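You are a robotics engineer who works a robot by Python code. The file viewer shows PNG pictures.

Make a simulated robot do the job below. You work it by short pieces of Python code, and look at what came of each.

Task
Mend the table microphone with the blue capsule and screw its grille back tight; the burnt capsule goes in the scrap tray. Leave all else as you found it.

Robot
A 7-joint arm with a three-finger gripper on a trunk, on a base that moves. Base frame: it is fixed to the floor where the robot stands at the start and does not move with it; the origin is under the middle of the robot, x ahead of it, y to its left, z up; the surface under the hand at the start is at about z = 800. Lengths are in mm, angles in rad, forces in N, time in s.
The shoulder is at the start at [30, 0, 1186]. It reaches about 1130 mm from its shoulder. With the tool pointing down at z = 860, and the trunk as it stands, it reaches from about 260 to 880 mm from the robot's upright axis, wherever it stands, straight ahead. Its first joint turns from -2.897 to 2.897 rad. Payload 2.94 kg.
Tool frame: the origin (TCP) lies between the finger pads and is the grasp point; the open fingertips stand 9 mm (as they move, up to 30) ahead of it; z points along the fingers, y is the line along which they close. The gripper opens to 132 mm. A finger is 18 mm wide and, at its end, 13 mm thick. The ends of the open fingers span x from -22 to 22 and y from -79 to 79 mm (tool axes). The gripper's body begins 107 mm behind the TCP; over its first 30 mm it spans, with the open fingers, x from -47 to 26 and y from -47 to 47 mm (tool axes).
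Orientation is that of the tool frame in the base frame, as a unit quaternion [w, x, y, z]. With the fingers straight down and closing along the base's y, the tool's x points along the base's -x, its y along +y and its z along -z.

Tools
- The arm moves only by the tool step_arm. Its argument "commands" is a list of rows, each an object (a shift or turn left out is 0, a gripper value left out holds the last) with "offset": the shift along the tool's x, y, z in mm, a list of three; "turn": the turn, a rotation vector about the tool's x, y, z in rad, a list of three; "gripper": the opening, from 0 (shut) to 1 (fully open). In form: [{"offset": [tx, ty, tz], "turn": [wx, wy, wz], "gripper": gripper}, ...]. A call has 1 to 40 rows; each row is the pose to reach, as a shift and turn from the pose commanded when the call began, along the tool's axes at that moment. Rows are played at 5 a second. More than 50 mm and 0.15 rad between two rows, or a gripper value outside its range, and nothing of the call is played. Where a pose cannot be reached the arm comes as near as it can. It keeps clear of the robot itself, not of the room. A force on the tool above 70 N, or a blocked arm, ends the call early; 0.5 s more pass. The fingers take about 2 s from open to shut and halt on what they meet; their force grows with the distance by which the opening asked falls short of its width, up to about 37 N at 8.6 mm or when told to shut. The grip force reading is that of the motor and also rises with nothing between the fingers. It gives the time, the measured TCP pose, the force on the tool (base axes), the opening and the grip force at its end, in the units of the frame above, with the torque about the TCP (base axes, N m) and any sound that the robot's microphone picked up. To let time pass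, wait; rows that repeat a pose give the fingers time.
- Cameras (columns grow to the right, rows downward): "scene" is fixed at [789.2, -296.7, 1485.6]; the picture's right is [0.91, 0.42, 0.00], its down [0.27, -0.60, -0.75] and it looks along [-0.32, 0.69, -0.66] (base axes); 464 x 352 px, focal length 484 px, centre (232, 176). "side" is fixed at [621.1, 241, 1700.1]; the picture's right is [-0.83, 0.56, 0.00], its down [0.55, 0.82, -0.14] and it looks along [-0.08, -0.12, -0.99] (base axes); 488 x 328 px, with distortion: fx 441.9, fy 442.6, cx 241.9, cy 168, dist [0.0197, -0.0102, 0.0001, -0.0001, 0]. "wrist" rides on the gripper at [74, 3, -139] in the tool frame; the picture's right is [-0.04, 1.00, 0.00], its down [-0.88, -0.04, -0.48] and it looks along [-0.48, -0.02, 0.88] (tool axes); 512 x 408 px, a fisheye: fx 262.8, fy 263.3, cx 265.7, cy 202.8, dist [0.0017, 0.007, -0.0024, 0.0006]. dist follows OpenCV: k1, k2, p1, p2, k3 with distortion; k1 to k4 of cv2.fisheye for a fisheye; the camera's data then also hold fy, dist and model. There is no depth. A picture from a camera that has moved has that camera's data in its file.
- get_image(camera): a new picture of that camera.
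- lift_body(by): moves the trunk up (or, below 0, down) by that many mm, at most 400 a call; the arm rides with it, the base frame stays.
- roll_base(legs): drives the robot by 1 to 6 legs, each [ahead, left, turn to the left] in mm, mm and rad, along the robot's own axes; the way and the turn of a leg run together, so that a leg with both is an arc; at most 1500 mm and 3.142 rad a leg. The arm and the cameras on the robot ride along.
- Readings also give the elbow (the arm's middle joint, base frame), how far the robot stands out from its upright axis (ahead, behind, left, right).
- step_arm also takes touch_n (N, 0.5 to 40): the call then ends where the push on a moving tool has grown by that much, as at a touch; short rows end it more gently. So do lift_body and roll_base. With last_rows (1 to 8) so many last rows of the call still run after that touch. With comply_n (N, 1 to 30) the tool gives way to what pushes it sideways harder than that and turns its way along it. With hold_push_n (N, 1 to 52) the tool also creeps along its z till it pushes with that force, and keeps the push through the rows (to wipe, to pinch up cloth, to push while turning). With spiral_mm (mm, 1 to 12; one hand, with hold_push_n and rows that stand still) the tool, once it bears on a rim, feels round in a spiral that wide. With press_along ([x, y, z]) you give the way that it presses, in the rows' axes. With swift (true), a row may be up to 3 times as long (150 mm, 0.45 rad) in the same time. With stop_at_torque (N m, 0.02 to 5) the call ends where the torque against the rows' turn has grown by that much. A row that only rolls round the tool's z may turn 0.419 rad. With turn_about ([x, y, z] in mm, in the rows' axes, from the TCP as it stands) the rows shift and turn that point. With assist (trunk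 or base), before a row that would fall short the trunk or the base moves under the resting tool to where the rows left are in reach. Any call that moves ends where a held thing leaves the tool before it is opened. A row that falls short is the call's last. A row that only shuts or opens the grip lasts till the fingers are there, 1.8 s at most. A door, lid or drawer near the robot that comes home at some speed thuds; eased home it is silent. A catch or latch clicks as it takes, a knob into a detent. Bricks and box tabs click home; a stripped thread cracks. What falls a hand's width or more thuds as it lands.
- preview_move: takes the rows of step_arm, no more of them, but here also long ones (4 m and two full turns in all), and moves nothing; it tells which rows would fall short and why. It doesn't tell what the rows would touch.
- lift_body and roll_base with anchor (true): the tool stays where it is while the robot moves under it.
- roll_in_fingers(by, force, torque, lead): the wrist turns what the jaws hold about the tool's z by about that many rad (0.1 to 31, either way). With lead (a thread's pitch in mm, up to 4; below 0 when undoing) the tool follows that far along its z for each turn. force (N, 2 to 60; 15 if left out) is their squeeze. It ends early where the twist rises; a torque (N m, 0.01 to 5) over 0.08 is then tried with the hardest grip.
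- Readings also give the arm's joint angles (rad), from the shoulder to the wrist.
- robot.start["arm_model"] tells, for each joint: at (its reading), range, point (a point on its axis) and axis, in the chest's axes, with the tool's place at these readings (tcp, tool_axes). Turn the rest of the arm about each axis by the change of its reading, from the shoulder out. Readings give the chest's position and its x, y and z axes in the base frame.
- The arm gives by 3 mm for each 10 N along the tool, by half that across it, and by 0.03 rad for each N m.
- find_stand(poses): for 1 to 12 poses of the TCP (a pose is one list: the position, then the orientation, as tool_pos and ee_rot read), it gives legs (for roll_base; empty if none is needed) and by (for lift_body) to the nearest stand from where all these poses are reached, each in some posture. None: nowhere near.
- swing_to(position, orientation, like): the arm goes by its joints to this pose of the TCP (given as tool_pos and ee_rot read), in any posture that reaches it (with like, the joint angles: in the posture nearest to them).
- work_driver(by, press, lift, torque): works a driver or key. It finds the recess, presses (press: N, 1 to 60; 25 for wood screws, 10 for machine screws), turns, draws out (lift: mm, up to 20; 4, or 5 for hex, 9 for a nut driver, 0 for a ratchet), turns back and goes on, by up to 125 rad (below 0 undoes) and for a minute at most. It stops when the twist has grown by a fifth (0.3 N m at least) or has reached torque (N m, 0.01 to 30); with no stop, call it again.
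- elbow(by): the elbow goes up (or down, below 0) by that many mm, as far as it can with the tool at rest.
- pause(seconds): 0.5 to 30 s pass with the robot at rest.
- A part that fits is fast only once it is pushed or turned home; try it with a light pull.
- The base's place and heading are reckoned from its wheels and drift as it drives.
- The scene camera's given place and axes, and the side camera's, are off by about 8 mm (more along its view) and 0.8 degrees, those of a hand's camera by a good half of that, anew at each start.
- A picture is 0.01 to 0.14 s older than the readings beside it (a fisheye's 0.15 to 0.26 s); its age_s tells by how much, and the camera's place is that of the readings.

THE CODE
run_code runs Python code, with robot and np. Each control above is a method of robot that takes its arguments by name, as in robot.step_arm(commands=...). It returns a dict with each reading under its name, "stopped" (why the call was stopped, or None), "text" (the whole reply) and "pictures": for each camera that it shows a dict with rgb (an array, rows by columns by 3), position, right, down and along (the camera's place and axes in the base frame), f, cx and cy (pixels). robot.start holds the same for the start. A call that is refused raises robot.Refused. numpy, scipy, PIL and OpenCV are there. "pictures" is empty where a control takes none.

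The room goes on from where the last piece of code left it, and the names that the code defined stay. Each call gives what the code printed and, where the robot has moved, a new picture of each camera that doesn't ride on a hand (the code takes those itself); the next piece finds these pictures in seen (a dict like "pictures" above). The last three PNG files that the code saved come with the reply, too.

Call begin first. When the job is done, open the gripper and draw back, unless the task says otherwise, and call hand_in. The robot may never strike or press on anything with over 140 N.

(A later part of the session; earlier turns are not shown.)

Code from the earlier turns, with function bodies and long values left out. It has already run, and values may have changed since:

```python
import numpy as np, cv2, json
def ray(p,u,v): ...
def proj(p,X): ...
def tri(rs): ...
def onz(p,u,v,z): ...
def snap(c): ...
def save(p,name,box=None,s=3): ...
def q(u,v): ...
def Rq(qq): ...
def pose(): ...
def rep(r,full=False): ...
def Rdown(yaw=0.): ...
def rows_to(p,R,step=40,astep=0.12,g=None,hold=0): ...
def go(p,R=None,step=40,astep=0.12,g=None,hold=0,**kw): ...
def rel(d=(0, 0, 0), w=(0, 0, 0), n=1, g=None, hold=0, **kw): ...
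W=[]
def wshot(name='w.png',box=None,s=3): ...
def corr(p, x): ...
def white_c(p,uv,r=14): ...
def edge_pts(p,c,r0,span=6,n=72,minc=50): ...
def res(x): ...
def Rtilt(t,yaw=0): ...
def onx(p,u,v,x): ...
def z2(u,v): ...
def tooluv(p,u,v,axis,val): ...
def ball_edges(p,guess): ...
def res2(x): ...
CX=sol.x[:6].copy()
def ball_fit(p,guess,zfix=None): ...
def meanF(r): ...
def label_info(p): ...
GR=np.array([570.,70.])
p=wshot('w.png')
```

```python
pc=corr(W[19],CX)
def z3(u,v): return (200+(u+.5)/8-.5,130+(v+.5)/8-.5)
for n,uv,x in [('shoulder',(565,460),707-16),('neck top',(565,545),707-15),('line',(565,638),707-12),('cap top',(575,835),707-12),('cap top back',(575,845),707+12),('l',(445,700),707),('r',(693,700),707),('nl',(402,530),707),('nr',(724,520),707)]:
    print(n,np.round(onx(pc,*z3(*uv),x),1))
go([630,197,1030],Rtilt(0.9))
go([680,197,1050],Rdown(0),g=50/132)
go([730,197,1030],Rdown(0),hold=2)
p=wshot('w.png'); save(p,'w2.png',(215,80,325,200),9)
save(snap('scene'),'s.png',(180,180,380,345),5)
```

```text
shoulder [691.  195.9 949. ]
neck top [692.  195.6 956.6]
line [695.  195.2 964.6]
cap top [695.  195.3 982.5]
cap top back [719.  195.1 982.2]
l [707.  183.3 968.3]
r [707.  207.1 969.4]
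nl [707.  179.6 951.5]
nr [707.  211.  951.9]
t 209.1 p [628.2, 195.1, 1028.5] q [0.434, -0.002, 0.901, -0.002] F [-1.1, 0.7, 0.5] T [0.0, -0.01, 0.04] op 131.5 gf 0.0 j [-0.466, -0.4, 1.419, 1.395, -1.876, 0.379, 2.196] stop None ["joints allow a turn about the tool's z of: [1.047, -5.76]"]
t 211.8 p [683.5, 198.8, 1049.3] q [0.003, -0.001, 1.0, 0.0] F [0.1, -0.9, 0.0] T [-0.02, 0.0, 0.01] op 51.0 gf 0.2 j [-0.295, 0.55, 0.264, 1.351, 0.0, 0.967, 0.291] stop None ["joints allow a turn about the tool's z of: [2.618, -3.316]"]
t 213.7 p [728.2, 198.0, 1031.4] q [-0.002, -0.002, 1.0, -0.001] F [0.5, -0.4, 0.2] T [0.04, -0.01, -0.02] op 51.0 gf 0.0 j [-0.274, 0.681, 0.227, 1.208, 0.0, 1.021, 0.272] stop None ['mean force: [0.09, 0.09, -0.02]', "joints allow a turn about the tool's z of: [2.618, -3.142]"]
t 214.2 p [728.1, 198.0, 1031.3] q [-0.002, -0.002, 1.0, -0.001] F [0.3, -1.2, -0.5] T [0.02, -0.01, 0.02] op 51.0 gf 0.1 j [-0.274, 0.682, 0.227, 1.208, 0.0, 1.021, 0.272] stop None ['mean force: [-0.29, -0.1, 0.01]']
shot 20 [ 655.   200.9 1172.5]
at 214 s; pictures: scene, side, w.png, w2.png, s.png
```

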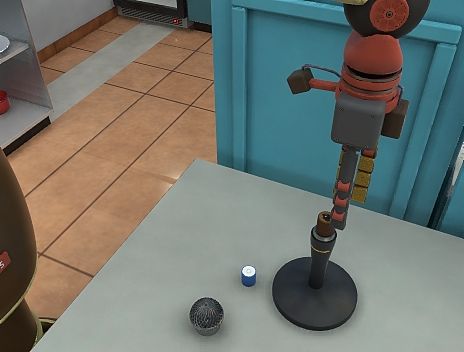

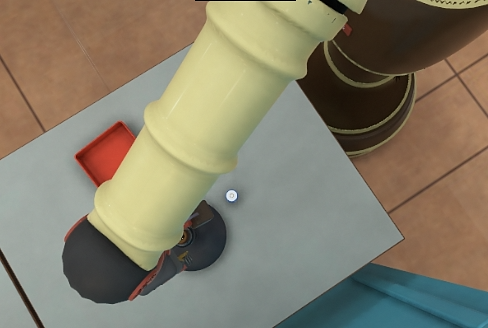

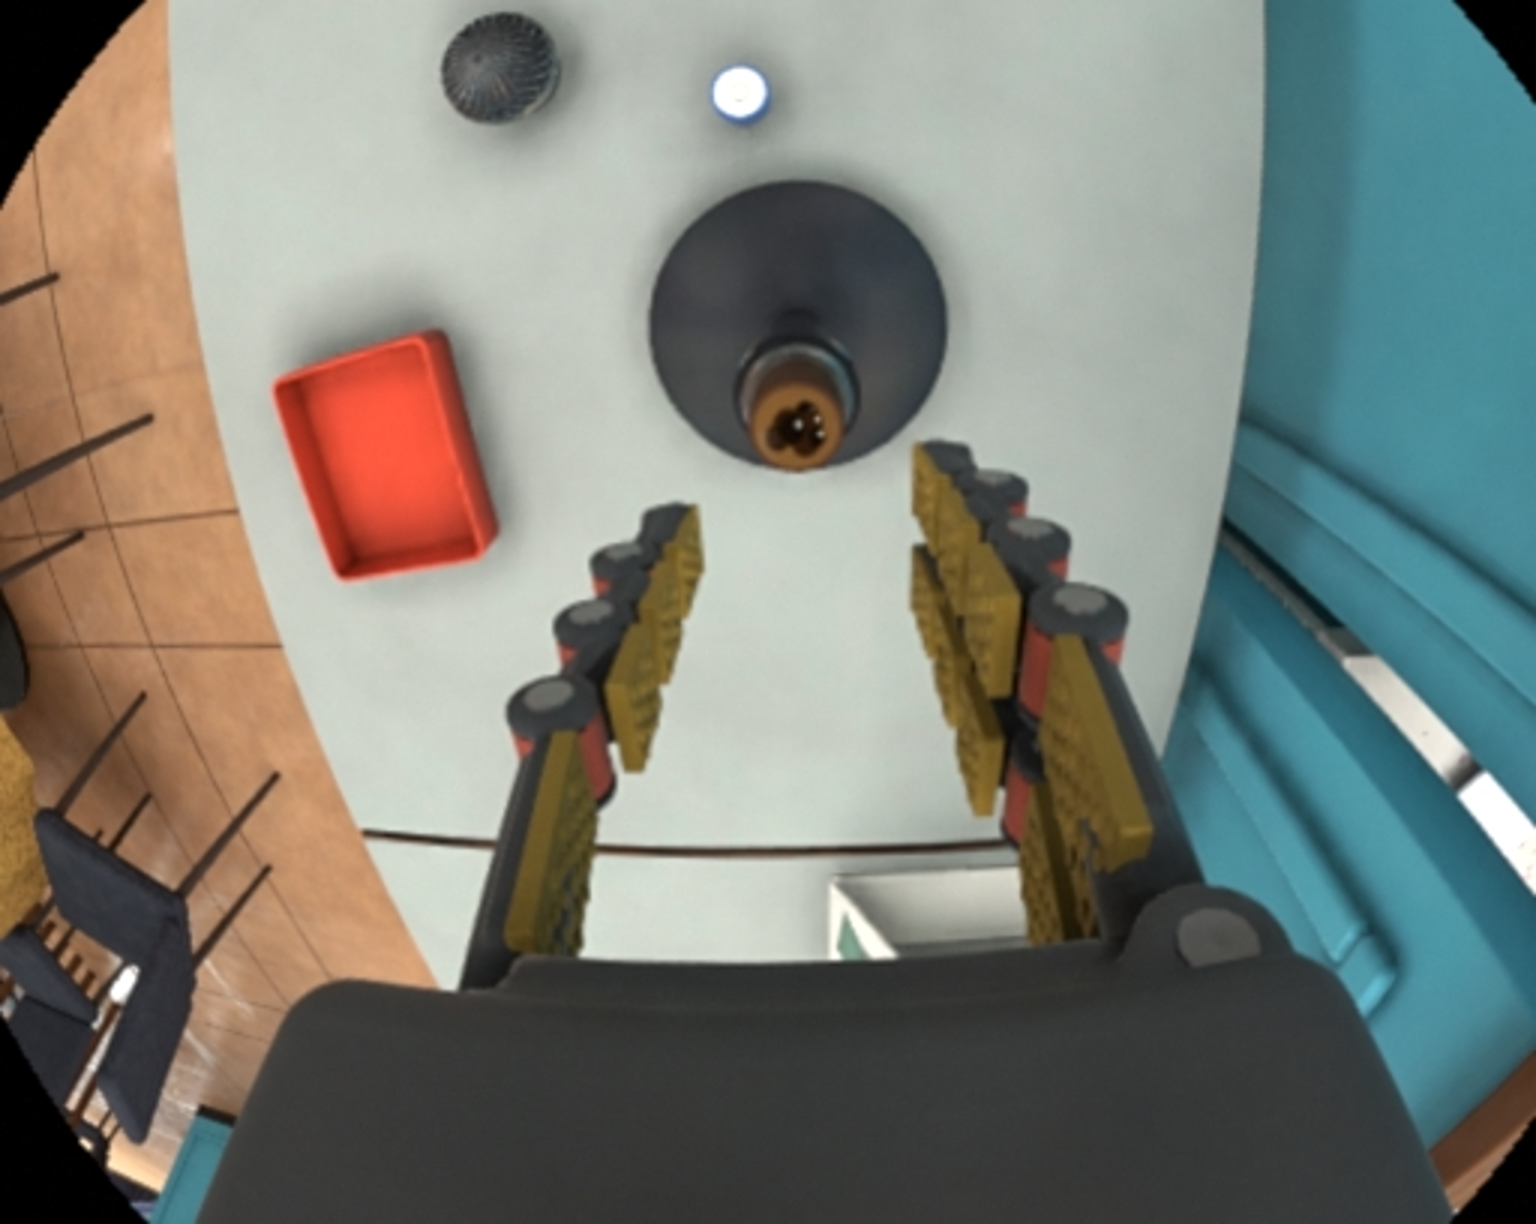

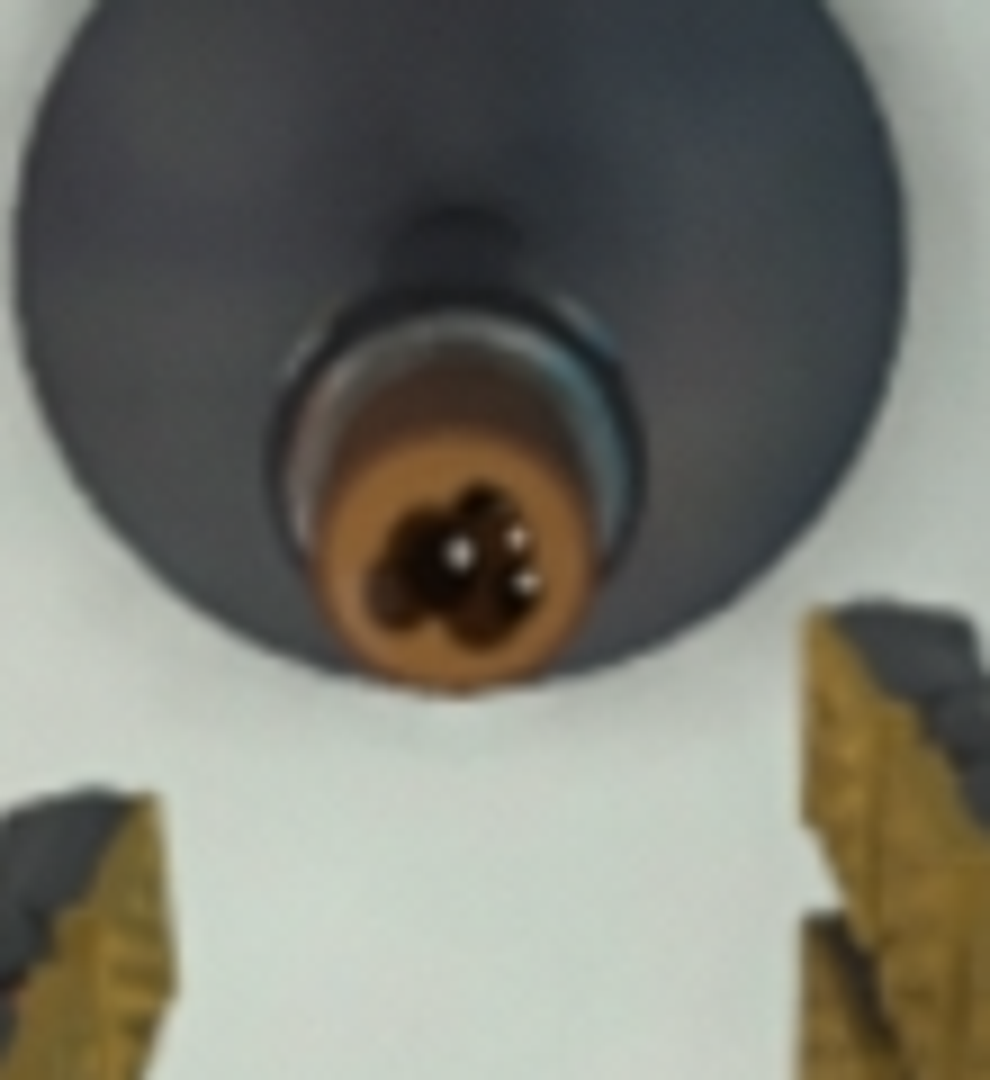

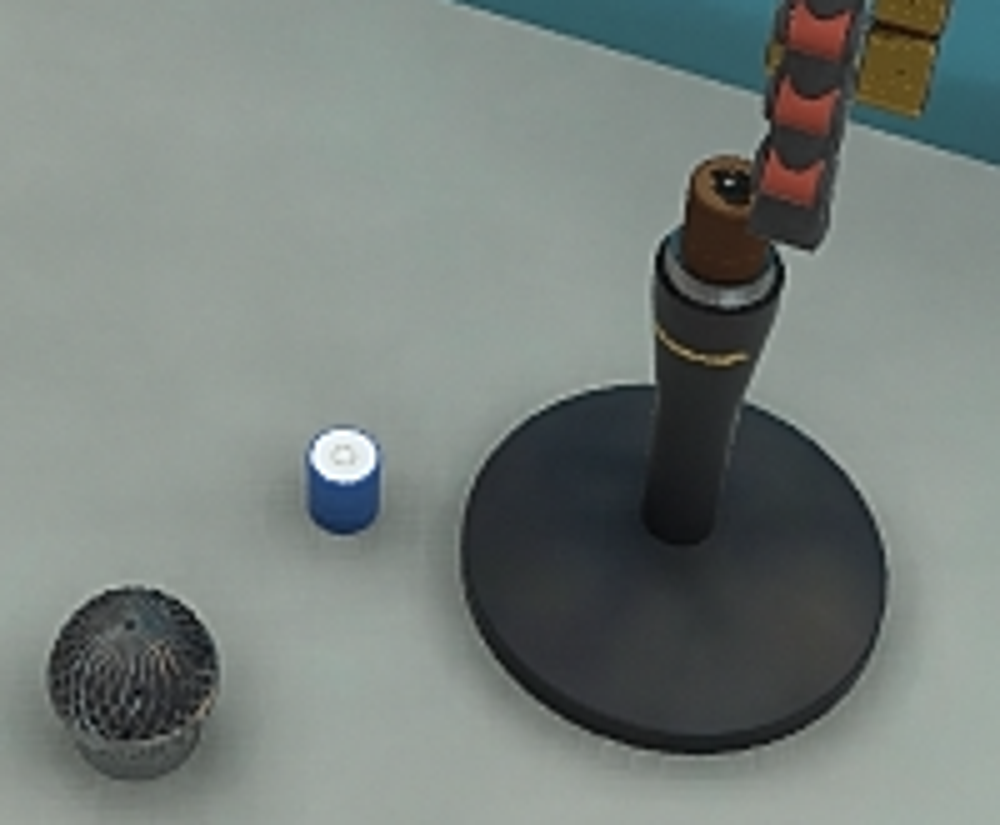

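```python
go([707,196.5,1025],Rdown(0),g=42/132,hold=2)
go([707,196.5,993.5],Rdown(0),step=6,touch_n=4)
p=wshot('w.png'); save(p,'w2.png',(215,120,325,240),9)
```

```text
t 215.2 p [706.3, 197.4, 1026.6] q [0.002, 0.002, 1.0, 0.001] F [-0.1, 0.9, 0.6] T [0.0, -0.01, -0.01] op 41.7 gf 0.0 j [-0.283, 0.623, 0.26, 1.283, 0.002, 0.963, 0.284] stop None ['mean force: [0.06, 0.08, -0.24]', "joints allow a turn about the tool's z of: [2.618, -3.142]"]
t 216.9 p [707.4, 195.3, 991.9] q [0.002, 0.002, 1.0, 0.001] F [0.8, 0.4, 1.0] T [0.0, -0.03, -0.01] op 41.7 gf 0.0 j [-0.279, 0.656, 0.281, 1.279, 0.002, 0.915, 0.281] stop None ["joints allow a turn about the tool's z of: [2.618, -3.142]"]
t 217.4 p [706.6, 196.3, 992.5] q [0.002, 0.002, 1.0, 0.001] F [0.1, 0.8, 0.7] T [0.0, 0.0, -0.03] op 41.7 gf 0.0 j [-0.279, 0.654, 0.283, 1.281, 0.002, 0.913, 0.283] stop None ['mean force: [0.14, 0.09, -0.14]']
shot 21 [ 633.5  198.6 1133.4]
at 217 s; pictures: scene, side, w.png, w2.png
```

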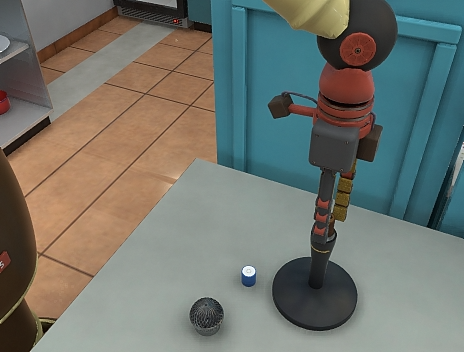

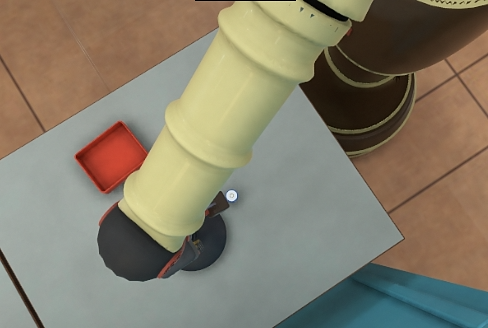

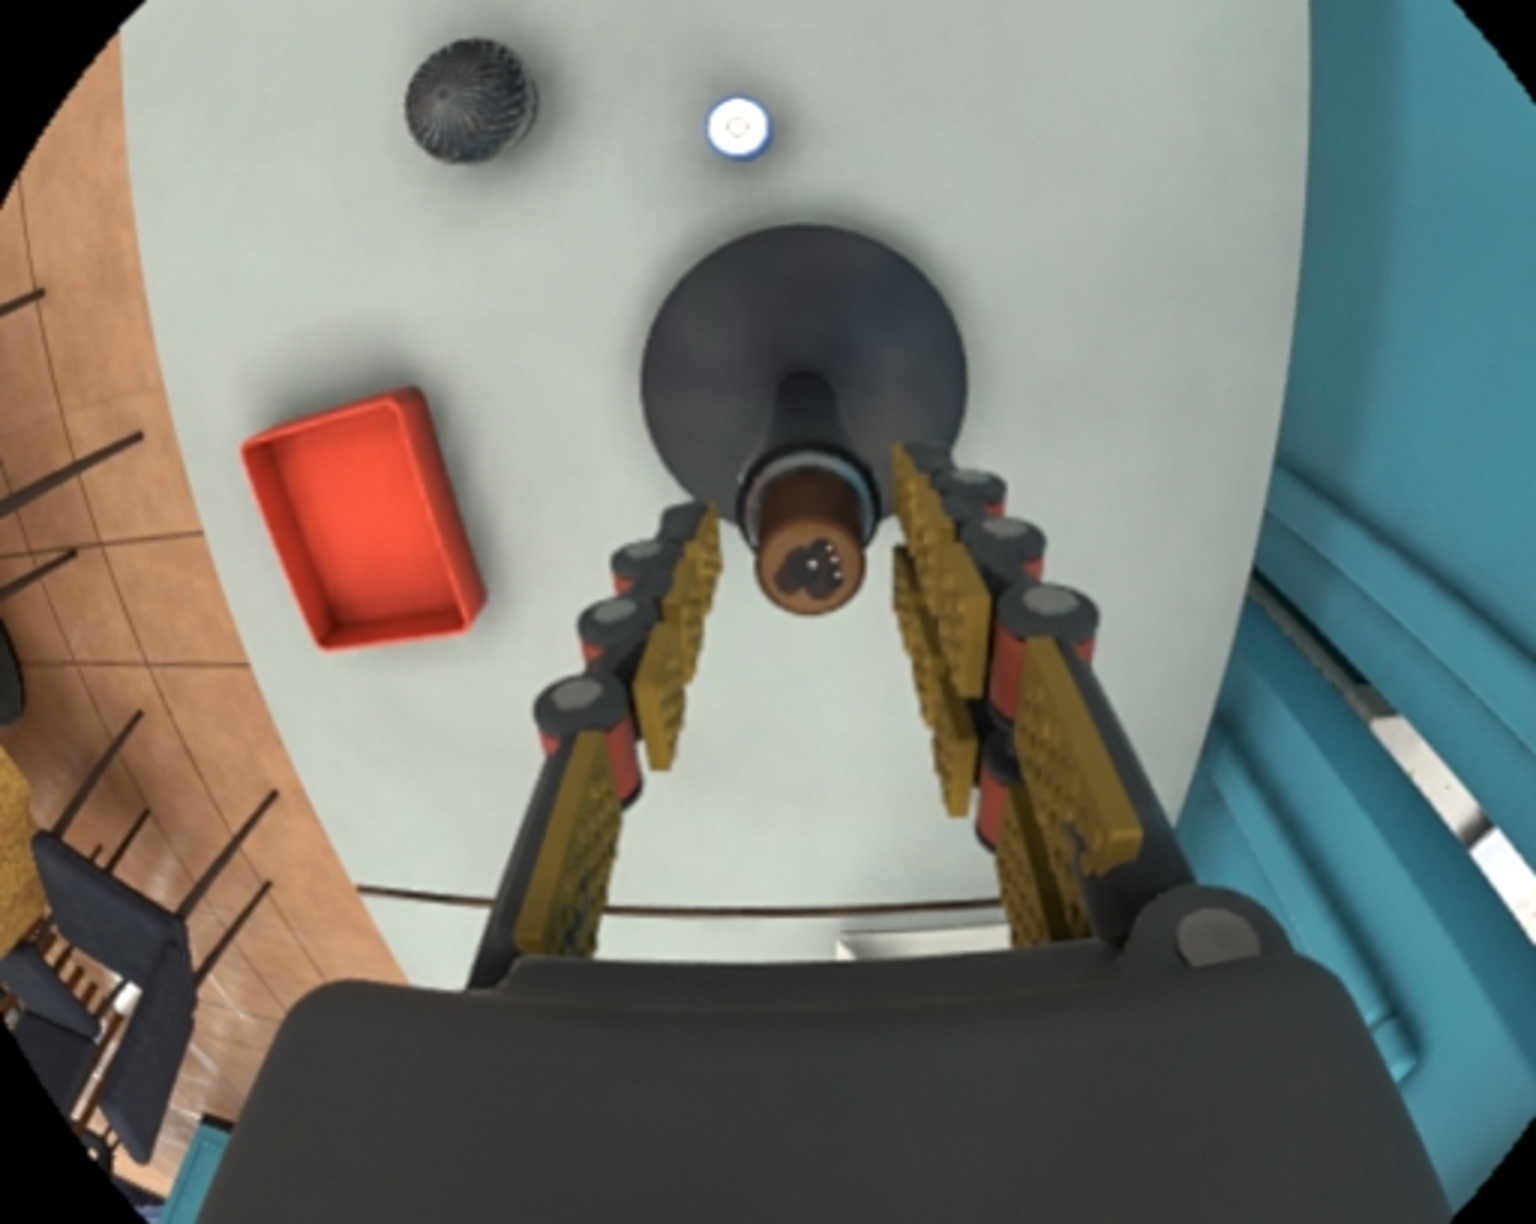

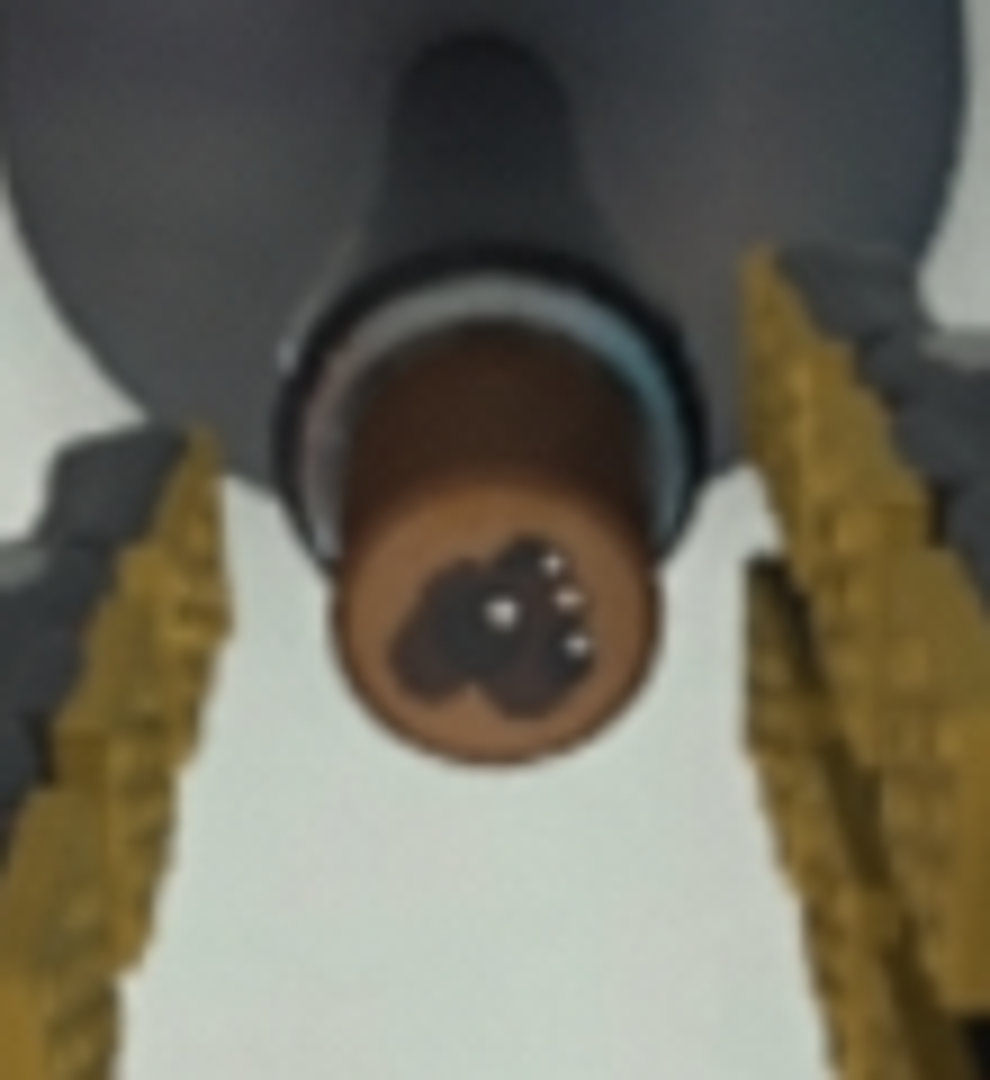

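```python
def z4(u,v): return (215+(u+.5)/9-.5,120+(v+.5)/9-.5)
print(tooluv(W[21],*z4(496,620),2,11))
rel(g=26/132,hold=2)
rel(g=18/132,hold=4)
p=wshot('w.png'); save(p,'w2.png',(215,120,325,240),9); SEAT=len(W)-1
for i in range(4):
    r=rel((0,0,1.0),hold=3)
    if meanF(r)[2]<-8: break
```

```text
[-0.86348007 -0.26764567 11.        ]
t 218.8 p [706.7, 196.2, 992.5] q [0.002, 0.002, 1.0, 0.0] F [-0.6, 0.3, 0.3] T [-0.01, -0.01, -0.02] op 25.7 gf 0.0 j [-0.279, 0.656, 0.281, 1.279, 0.0, 0.915, 0.283] stop None ['mean force: [0.04, 0.31, 0.14]', "joints allow a turn about the tool's z of: [2.618, -3.142]"]
t 220.6 p [706.7, 196.4, 992.3] q [-0.002, 0.001, 1.0, 0.002] F [-3.2, 2.2, -1.3] T [0.0, 0.03, -0.03] op 24.0 gf 24.1 j [-0.278, 0.661, 0.279, 1.274, 0.005, 0.923, 0.278] stop None ['mean force: [-0.67, 0.97, -0.16]', "joints allow a turn about the tool's z of: [2.618, -3.142]"]
t 221.2 p [706.7, 196.4, 992.3] q [-0.002, 0.001, 1.0, 0.002] F [-2.9, 0.6, 0.3] T [0.02, 0.02, 0.03] op 24.0 gf 24.9 j [-0.278, 0.661, 0.279, 1.274, 0.005, 0.923, 0.278] stop None ['mean force: [-2.52, 1.07, 0.2]']
shot 22 [ 633.1  198.2 1132.4]
t 222.0 p [706.7, 196.4, 992.3] q [-0.001, 0.001, 1.0, 0.002] F [0.1, 2.7, -0.1] T [0.01, 0.01, -0.04] op 24.0 gf 24.1 j [-0.278, 0.658, 0.281, 1.278, 0.005, 0.92, 0.278] stop None ['mean force: [-0.45, 3.1, 0.15]', "joints allow a turn about the tool's z of: [2.618, -3.142]"]
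t 222.9 p [706.7, 196.4, 992.3] q [-0.001, 0.001, 1.0, 0.002] F [1.0, 2.8, -2.0] T [0.02, -0.03, 0.03] op 24.0 gf 23.8 j [-0.278, 0.654, 0.281, 1.279, 0.005, 0.918, 0.276] stop None ['mean force: [0.7, 3.31, -2.38]', "joints allow a turn about the tool's z of: [2.618, -3.142]"]
t 223.8 p [706.7, 196.3, 992.3] q [-0.001, 0.001, 1.0, 0.002] F [1.9, 3.7, -4.5] T [0.01, -0.03, 0.03] op 24.0 gf 23.7 j [-0.278, 0.653, 0.281, 1.281, 0.005, 0.918, 0.276] stop None ['mean force: [1.63, 3.72, -4.25]', "joints allow a turn about the tool's z of: [2.618, -3.142]"]
t 224.8 p [706.9, 195.2, 995.2] q [-0.001, 0.001, 1.0, 0.002] F [-0.7, 1.5, 0.2] T [0.02, 0.02, 0.01] op 24.0 gf 23.4 j [-0.278, 0.654, 0.278, 1.278, 0.007, 0.927, 0.276] stop None ['mean force: [0.06, 1.52, 0.68]', "joints allow a turn about the tool's z of: [2.618, -3.142]", 'heard: pop']
at 225 s; pictures: scene, side, w.png, w2.png
```

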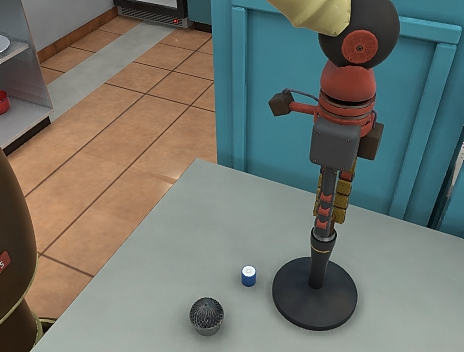

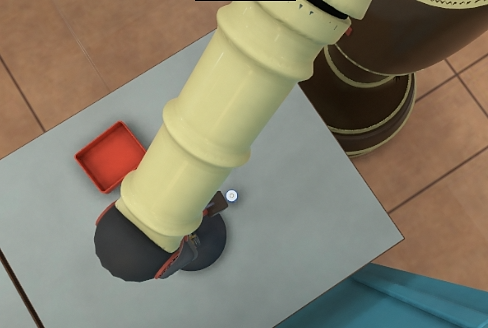

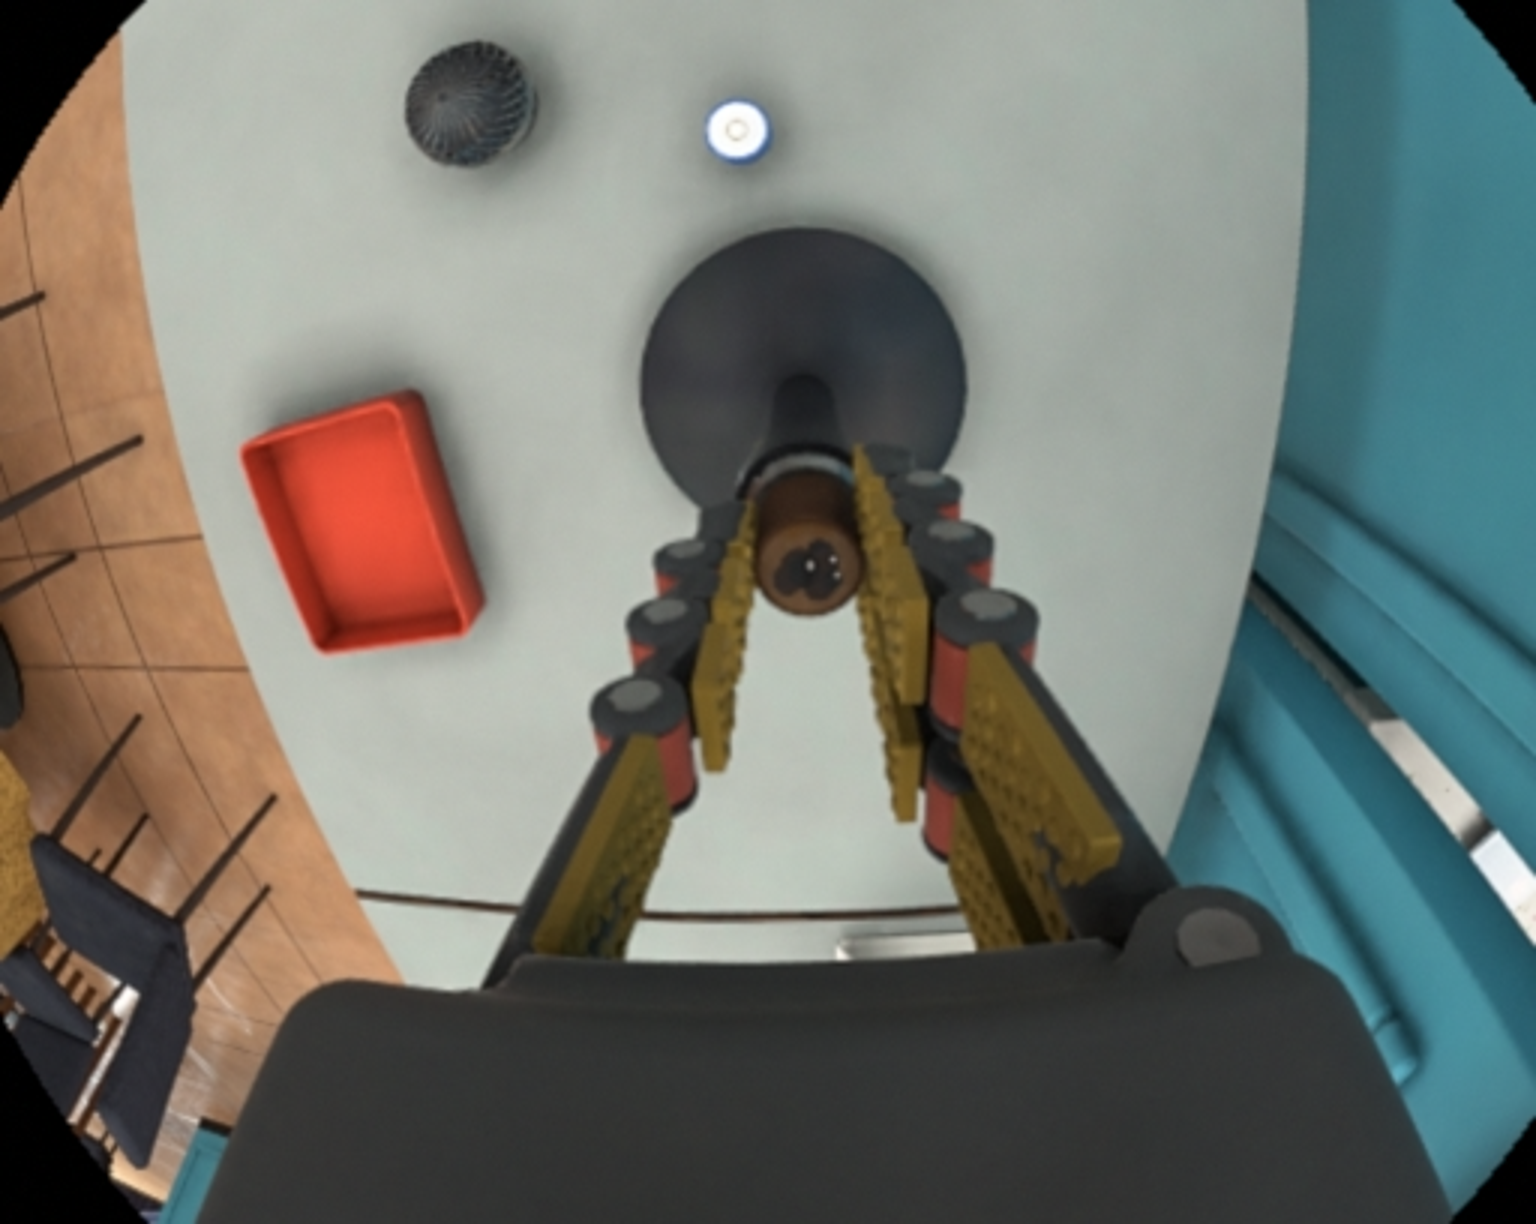

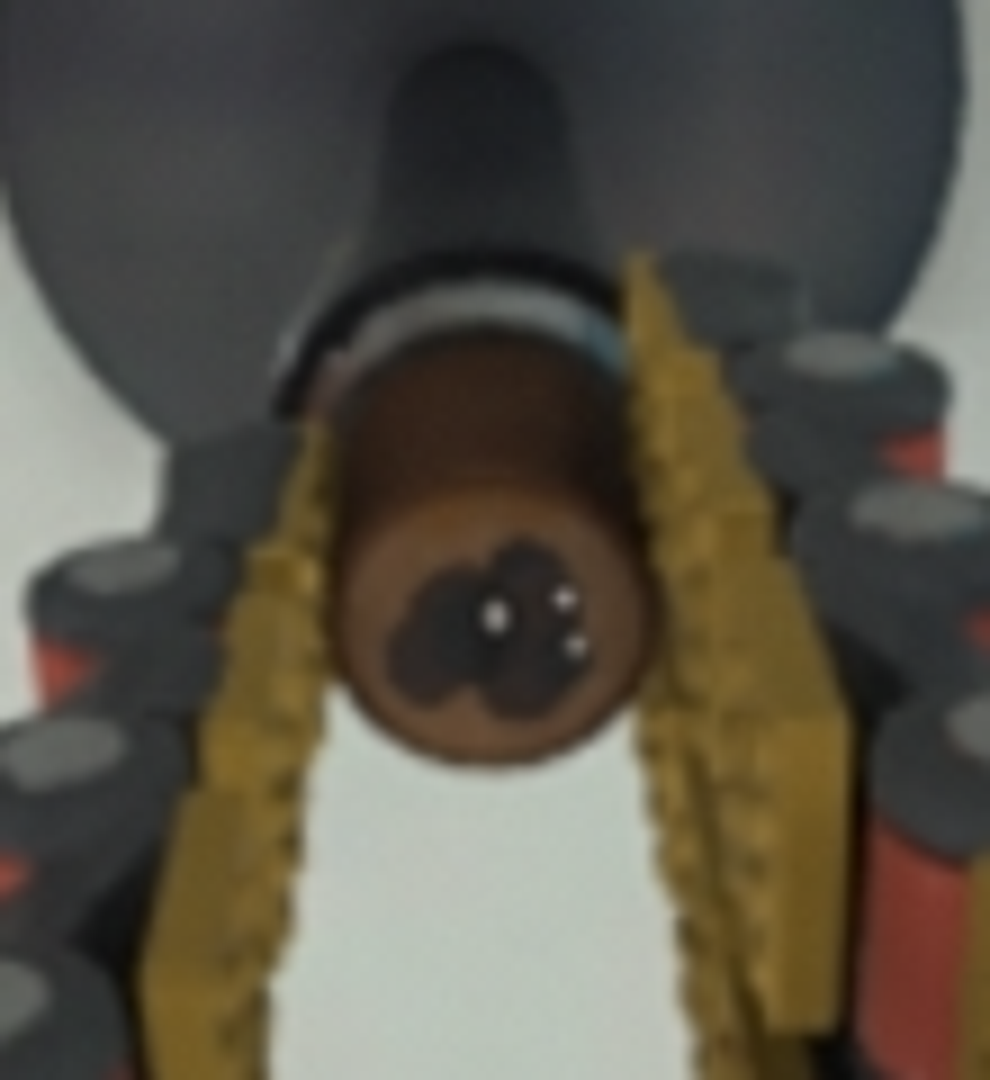

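```python
rel((0,0,12),n=8,touch_n=5)
rel((0,0,25),n=8,touch_n=5)
rel((25,0,0),n=2)
p=wshot('w.png'); save(p,'w2.png',(215,95,325,215),9)
save(snap('scene'),'s.png',(280,150,380,280),8)
```

```text
t 227.0 p [706.4, 193.9, 1008.7] q [-0.001, 0.001, 1.0, 0.002] F [-0.1, 0.4, 0.0] T [-0.03, -0.03, 0.0] op 24.0 gf 23.5 j [-0.278, 0.642, 0.272, 1.278, 0.005, 0.944, 0.278] stop None ["joints allow a turn about the tool's z of: [2.618, -3.142]"]
t 229.1 p [707.4, 194.7, 1033.1] q [-0.001, 0.001, 1.0, 0.002] F [0.0, -0.2, -0.5] T [0.02, -0.02, 0.0] op 24.0 gf 23.7 j [-0.278, 0.621, 0.257, 1.272, 0.005, 0.986, 0.278] stop None ["joints allow a turn about the tool's z of: [2.618, -3.142]"]
t 229.9 p [733.6, 195.1, 1033.5] q [-0.001, 0.001, 1.0, 0.002] F [-0.1, 0.1, -0.6] T [-0.02, 0.02, 0.02] op 24.0 gf 23.7 j [-0.269, 0.688, 0.227, 1.19, 0.005, 1.031, 0.269] stop None ["joints allow a turn about the tool's z of: [2.618, -3.142]"]
t 230.4 p [733.4, 195.0, 1033.5] q [-0.001, 0.001, 1.0, 0.002] F [-0.3, 0.3, 0.0] T [0.0, -0.01, -0.01] op 24.0 gf 23.1 j [-0.269, 0.689, 0.227, 1.189, 0.005, 1.031, 0.269] stop None ['mean force: [-0.29, 0.35, -0.43]']
shot 23 [ 658.   198.8 1173.6]
at 230 s; pictures: scene, side, w.png, w2.png, s.png
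```

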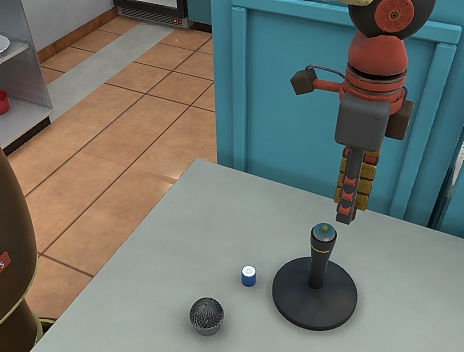

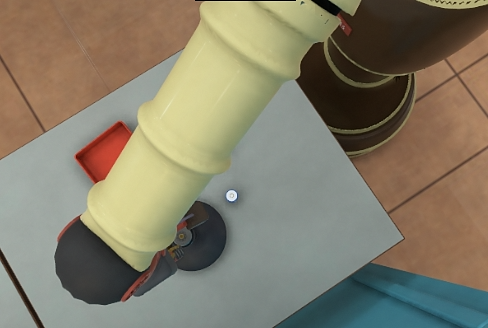

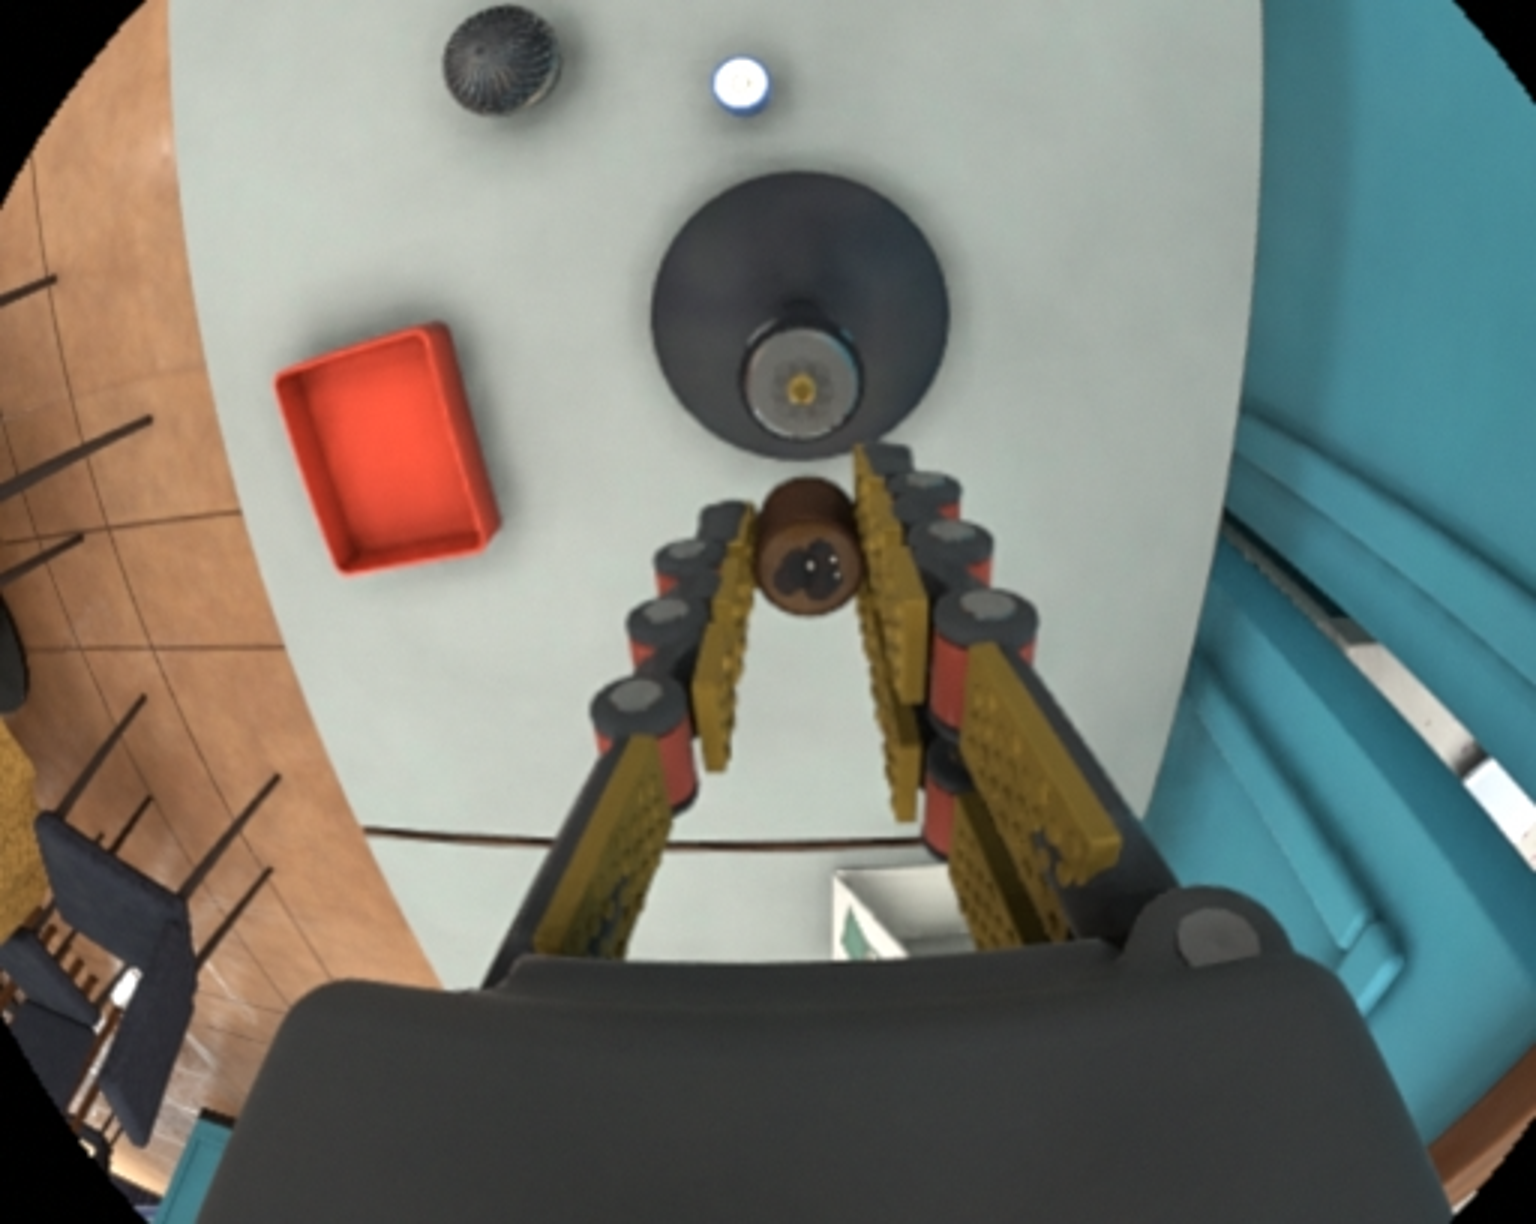

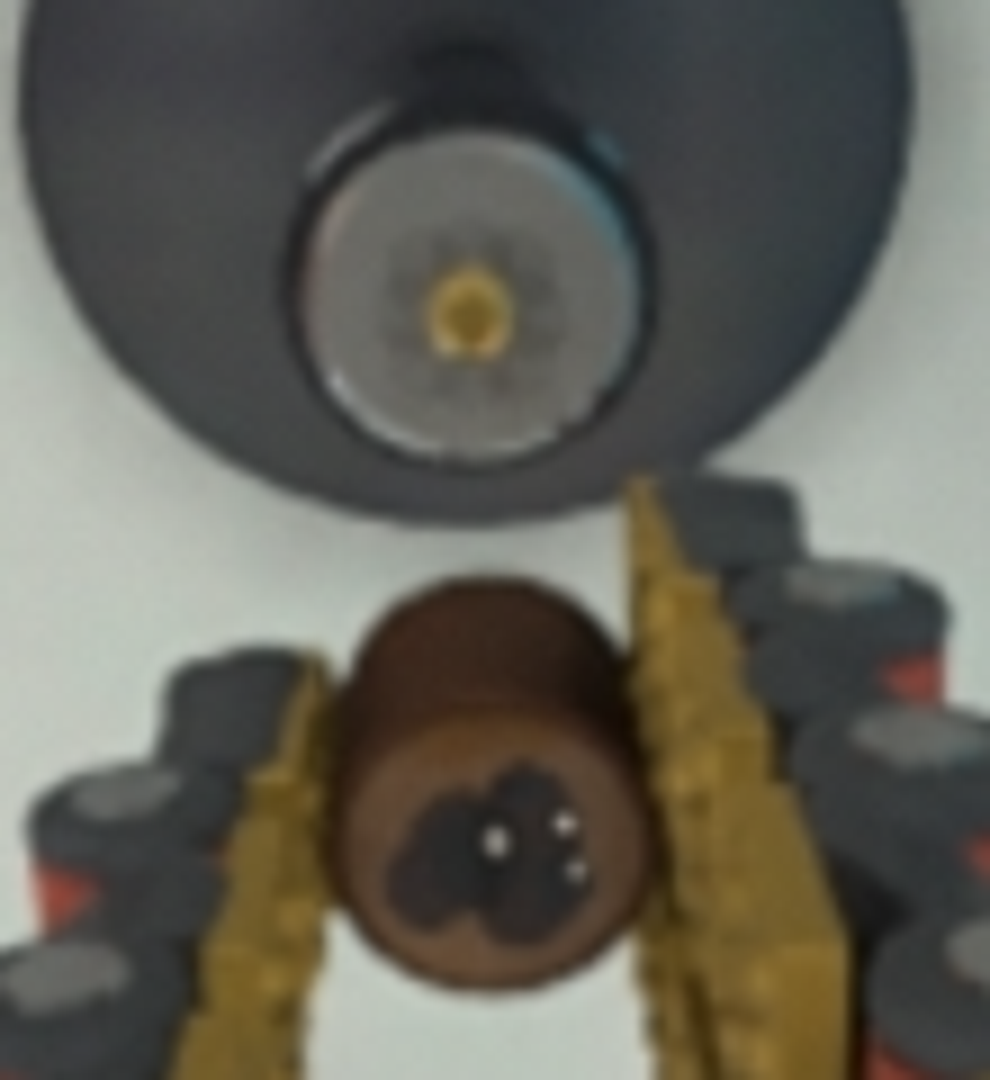

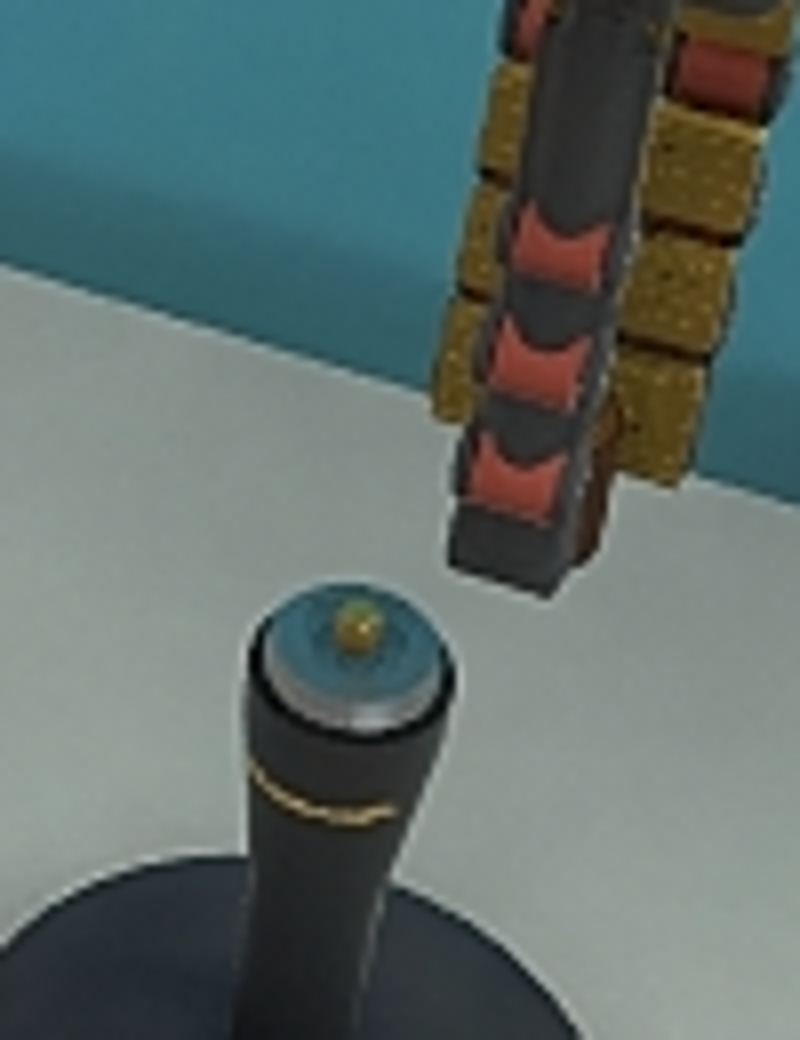

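```python
cs=[]
for a,b,c in [((276,380),(243,447),(1088,68)),((437,325),(408,394),(1,1)),((488,545),(470,630),(1,1)),((342,574),(323,651),(1,1))]:
    cs.append(onz(corr(W[23],CX),*q(*a),826)); print(np.round(cs[-1]),np.round(onz(corr(W[22],CX),*q(*b),826)))
TR=np.mean(cs,0); print(TR)
go([TR[0],TR[1],1030],Rdown(0))
go([TR[0],TR[1],880],Rdown(0),hold=2)
p=wshot('w.png')
```

```text
[701. -73. 826.] [699. -73. 826.]
[689.  28. 826.] [687.  27. 826.]
[803.  33. 826.] [804.  31. 826.]
[814. -62. 826.] [813. -61. 826.]
[751.54418752 -18.68158868 826.        ]
t 232.5 p [752.0, -18.5, 1027.8] q [0.0, 0.001, 1.0, -0.001] F [1.2, -0.4, -0.4] T [0.0, -0.03, -0.02] op 24.0 gf 23.8 j [0.026, 0.667, 0.25, 1.208, 0.0, 1.009, -0.024] stop None ["joints allow a turn about the tool's z of: [2.967, -2.967]"]
t 234.0 p [750.8, -18.4, 880.6] q [0.0, -0.003, 1.0, -0.001] F [-0.1, -0.2, -0.4] T [-0.02, 0.01, -0.04] op 24.0 gf 23.2 j [0.028, 0.826, 0.335, 1.171, 0.003, 0.803, -0.037] stop None ['mean force: [0.04, 0.0, -0.91]', "joints allow a turn about the tool's z of: [2.967, -2.967]"]
t 234.5 p [750.8, -18.3, 880.1] q [-0.001, -0.003, 1.0, -0.001] F [0.3, -0.3, -0.2] T [-0.02, -0.01, -0.01] op 24.0 gf 23.9 j [0.028, 0.827, 0.333, 1.169, 0.003, 0.805, -0.037] stop None ['mean force: [-0.25, 0.13, -0.24]']
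shot 24 [ 677.2  -16.  1019.5]
at 234 s; pictures: scene, side, w.png
```

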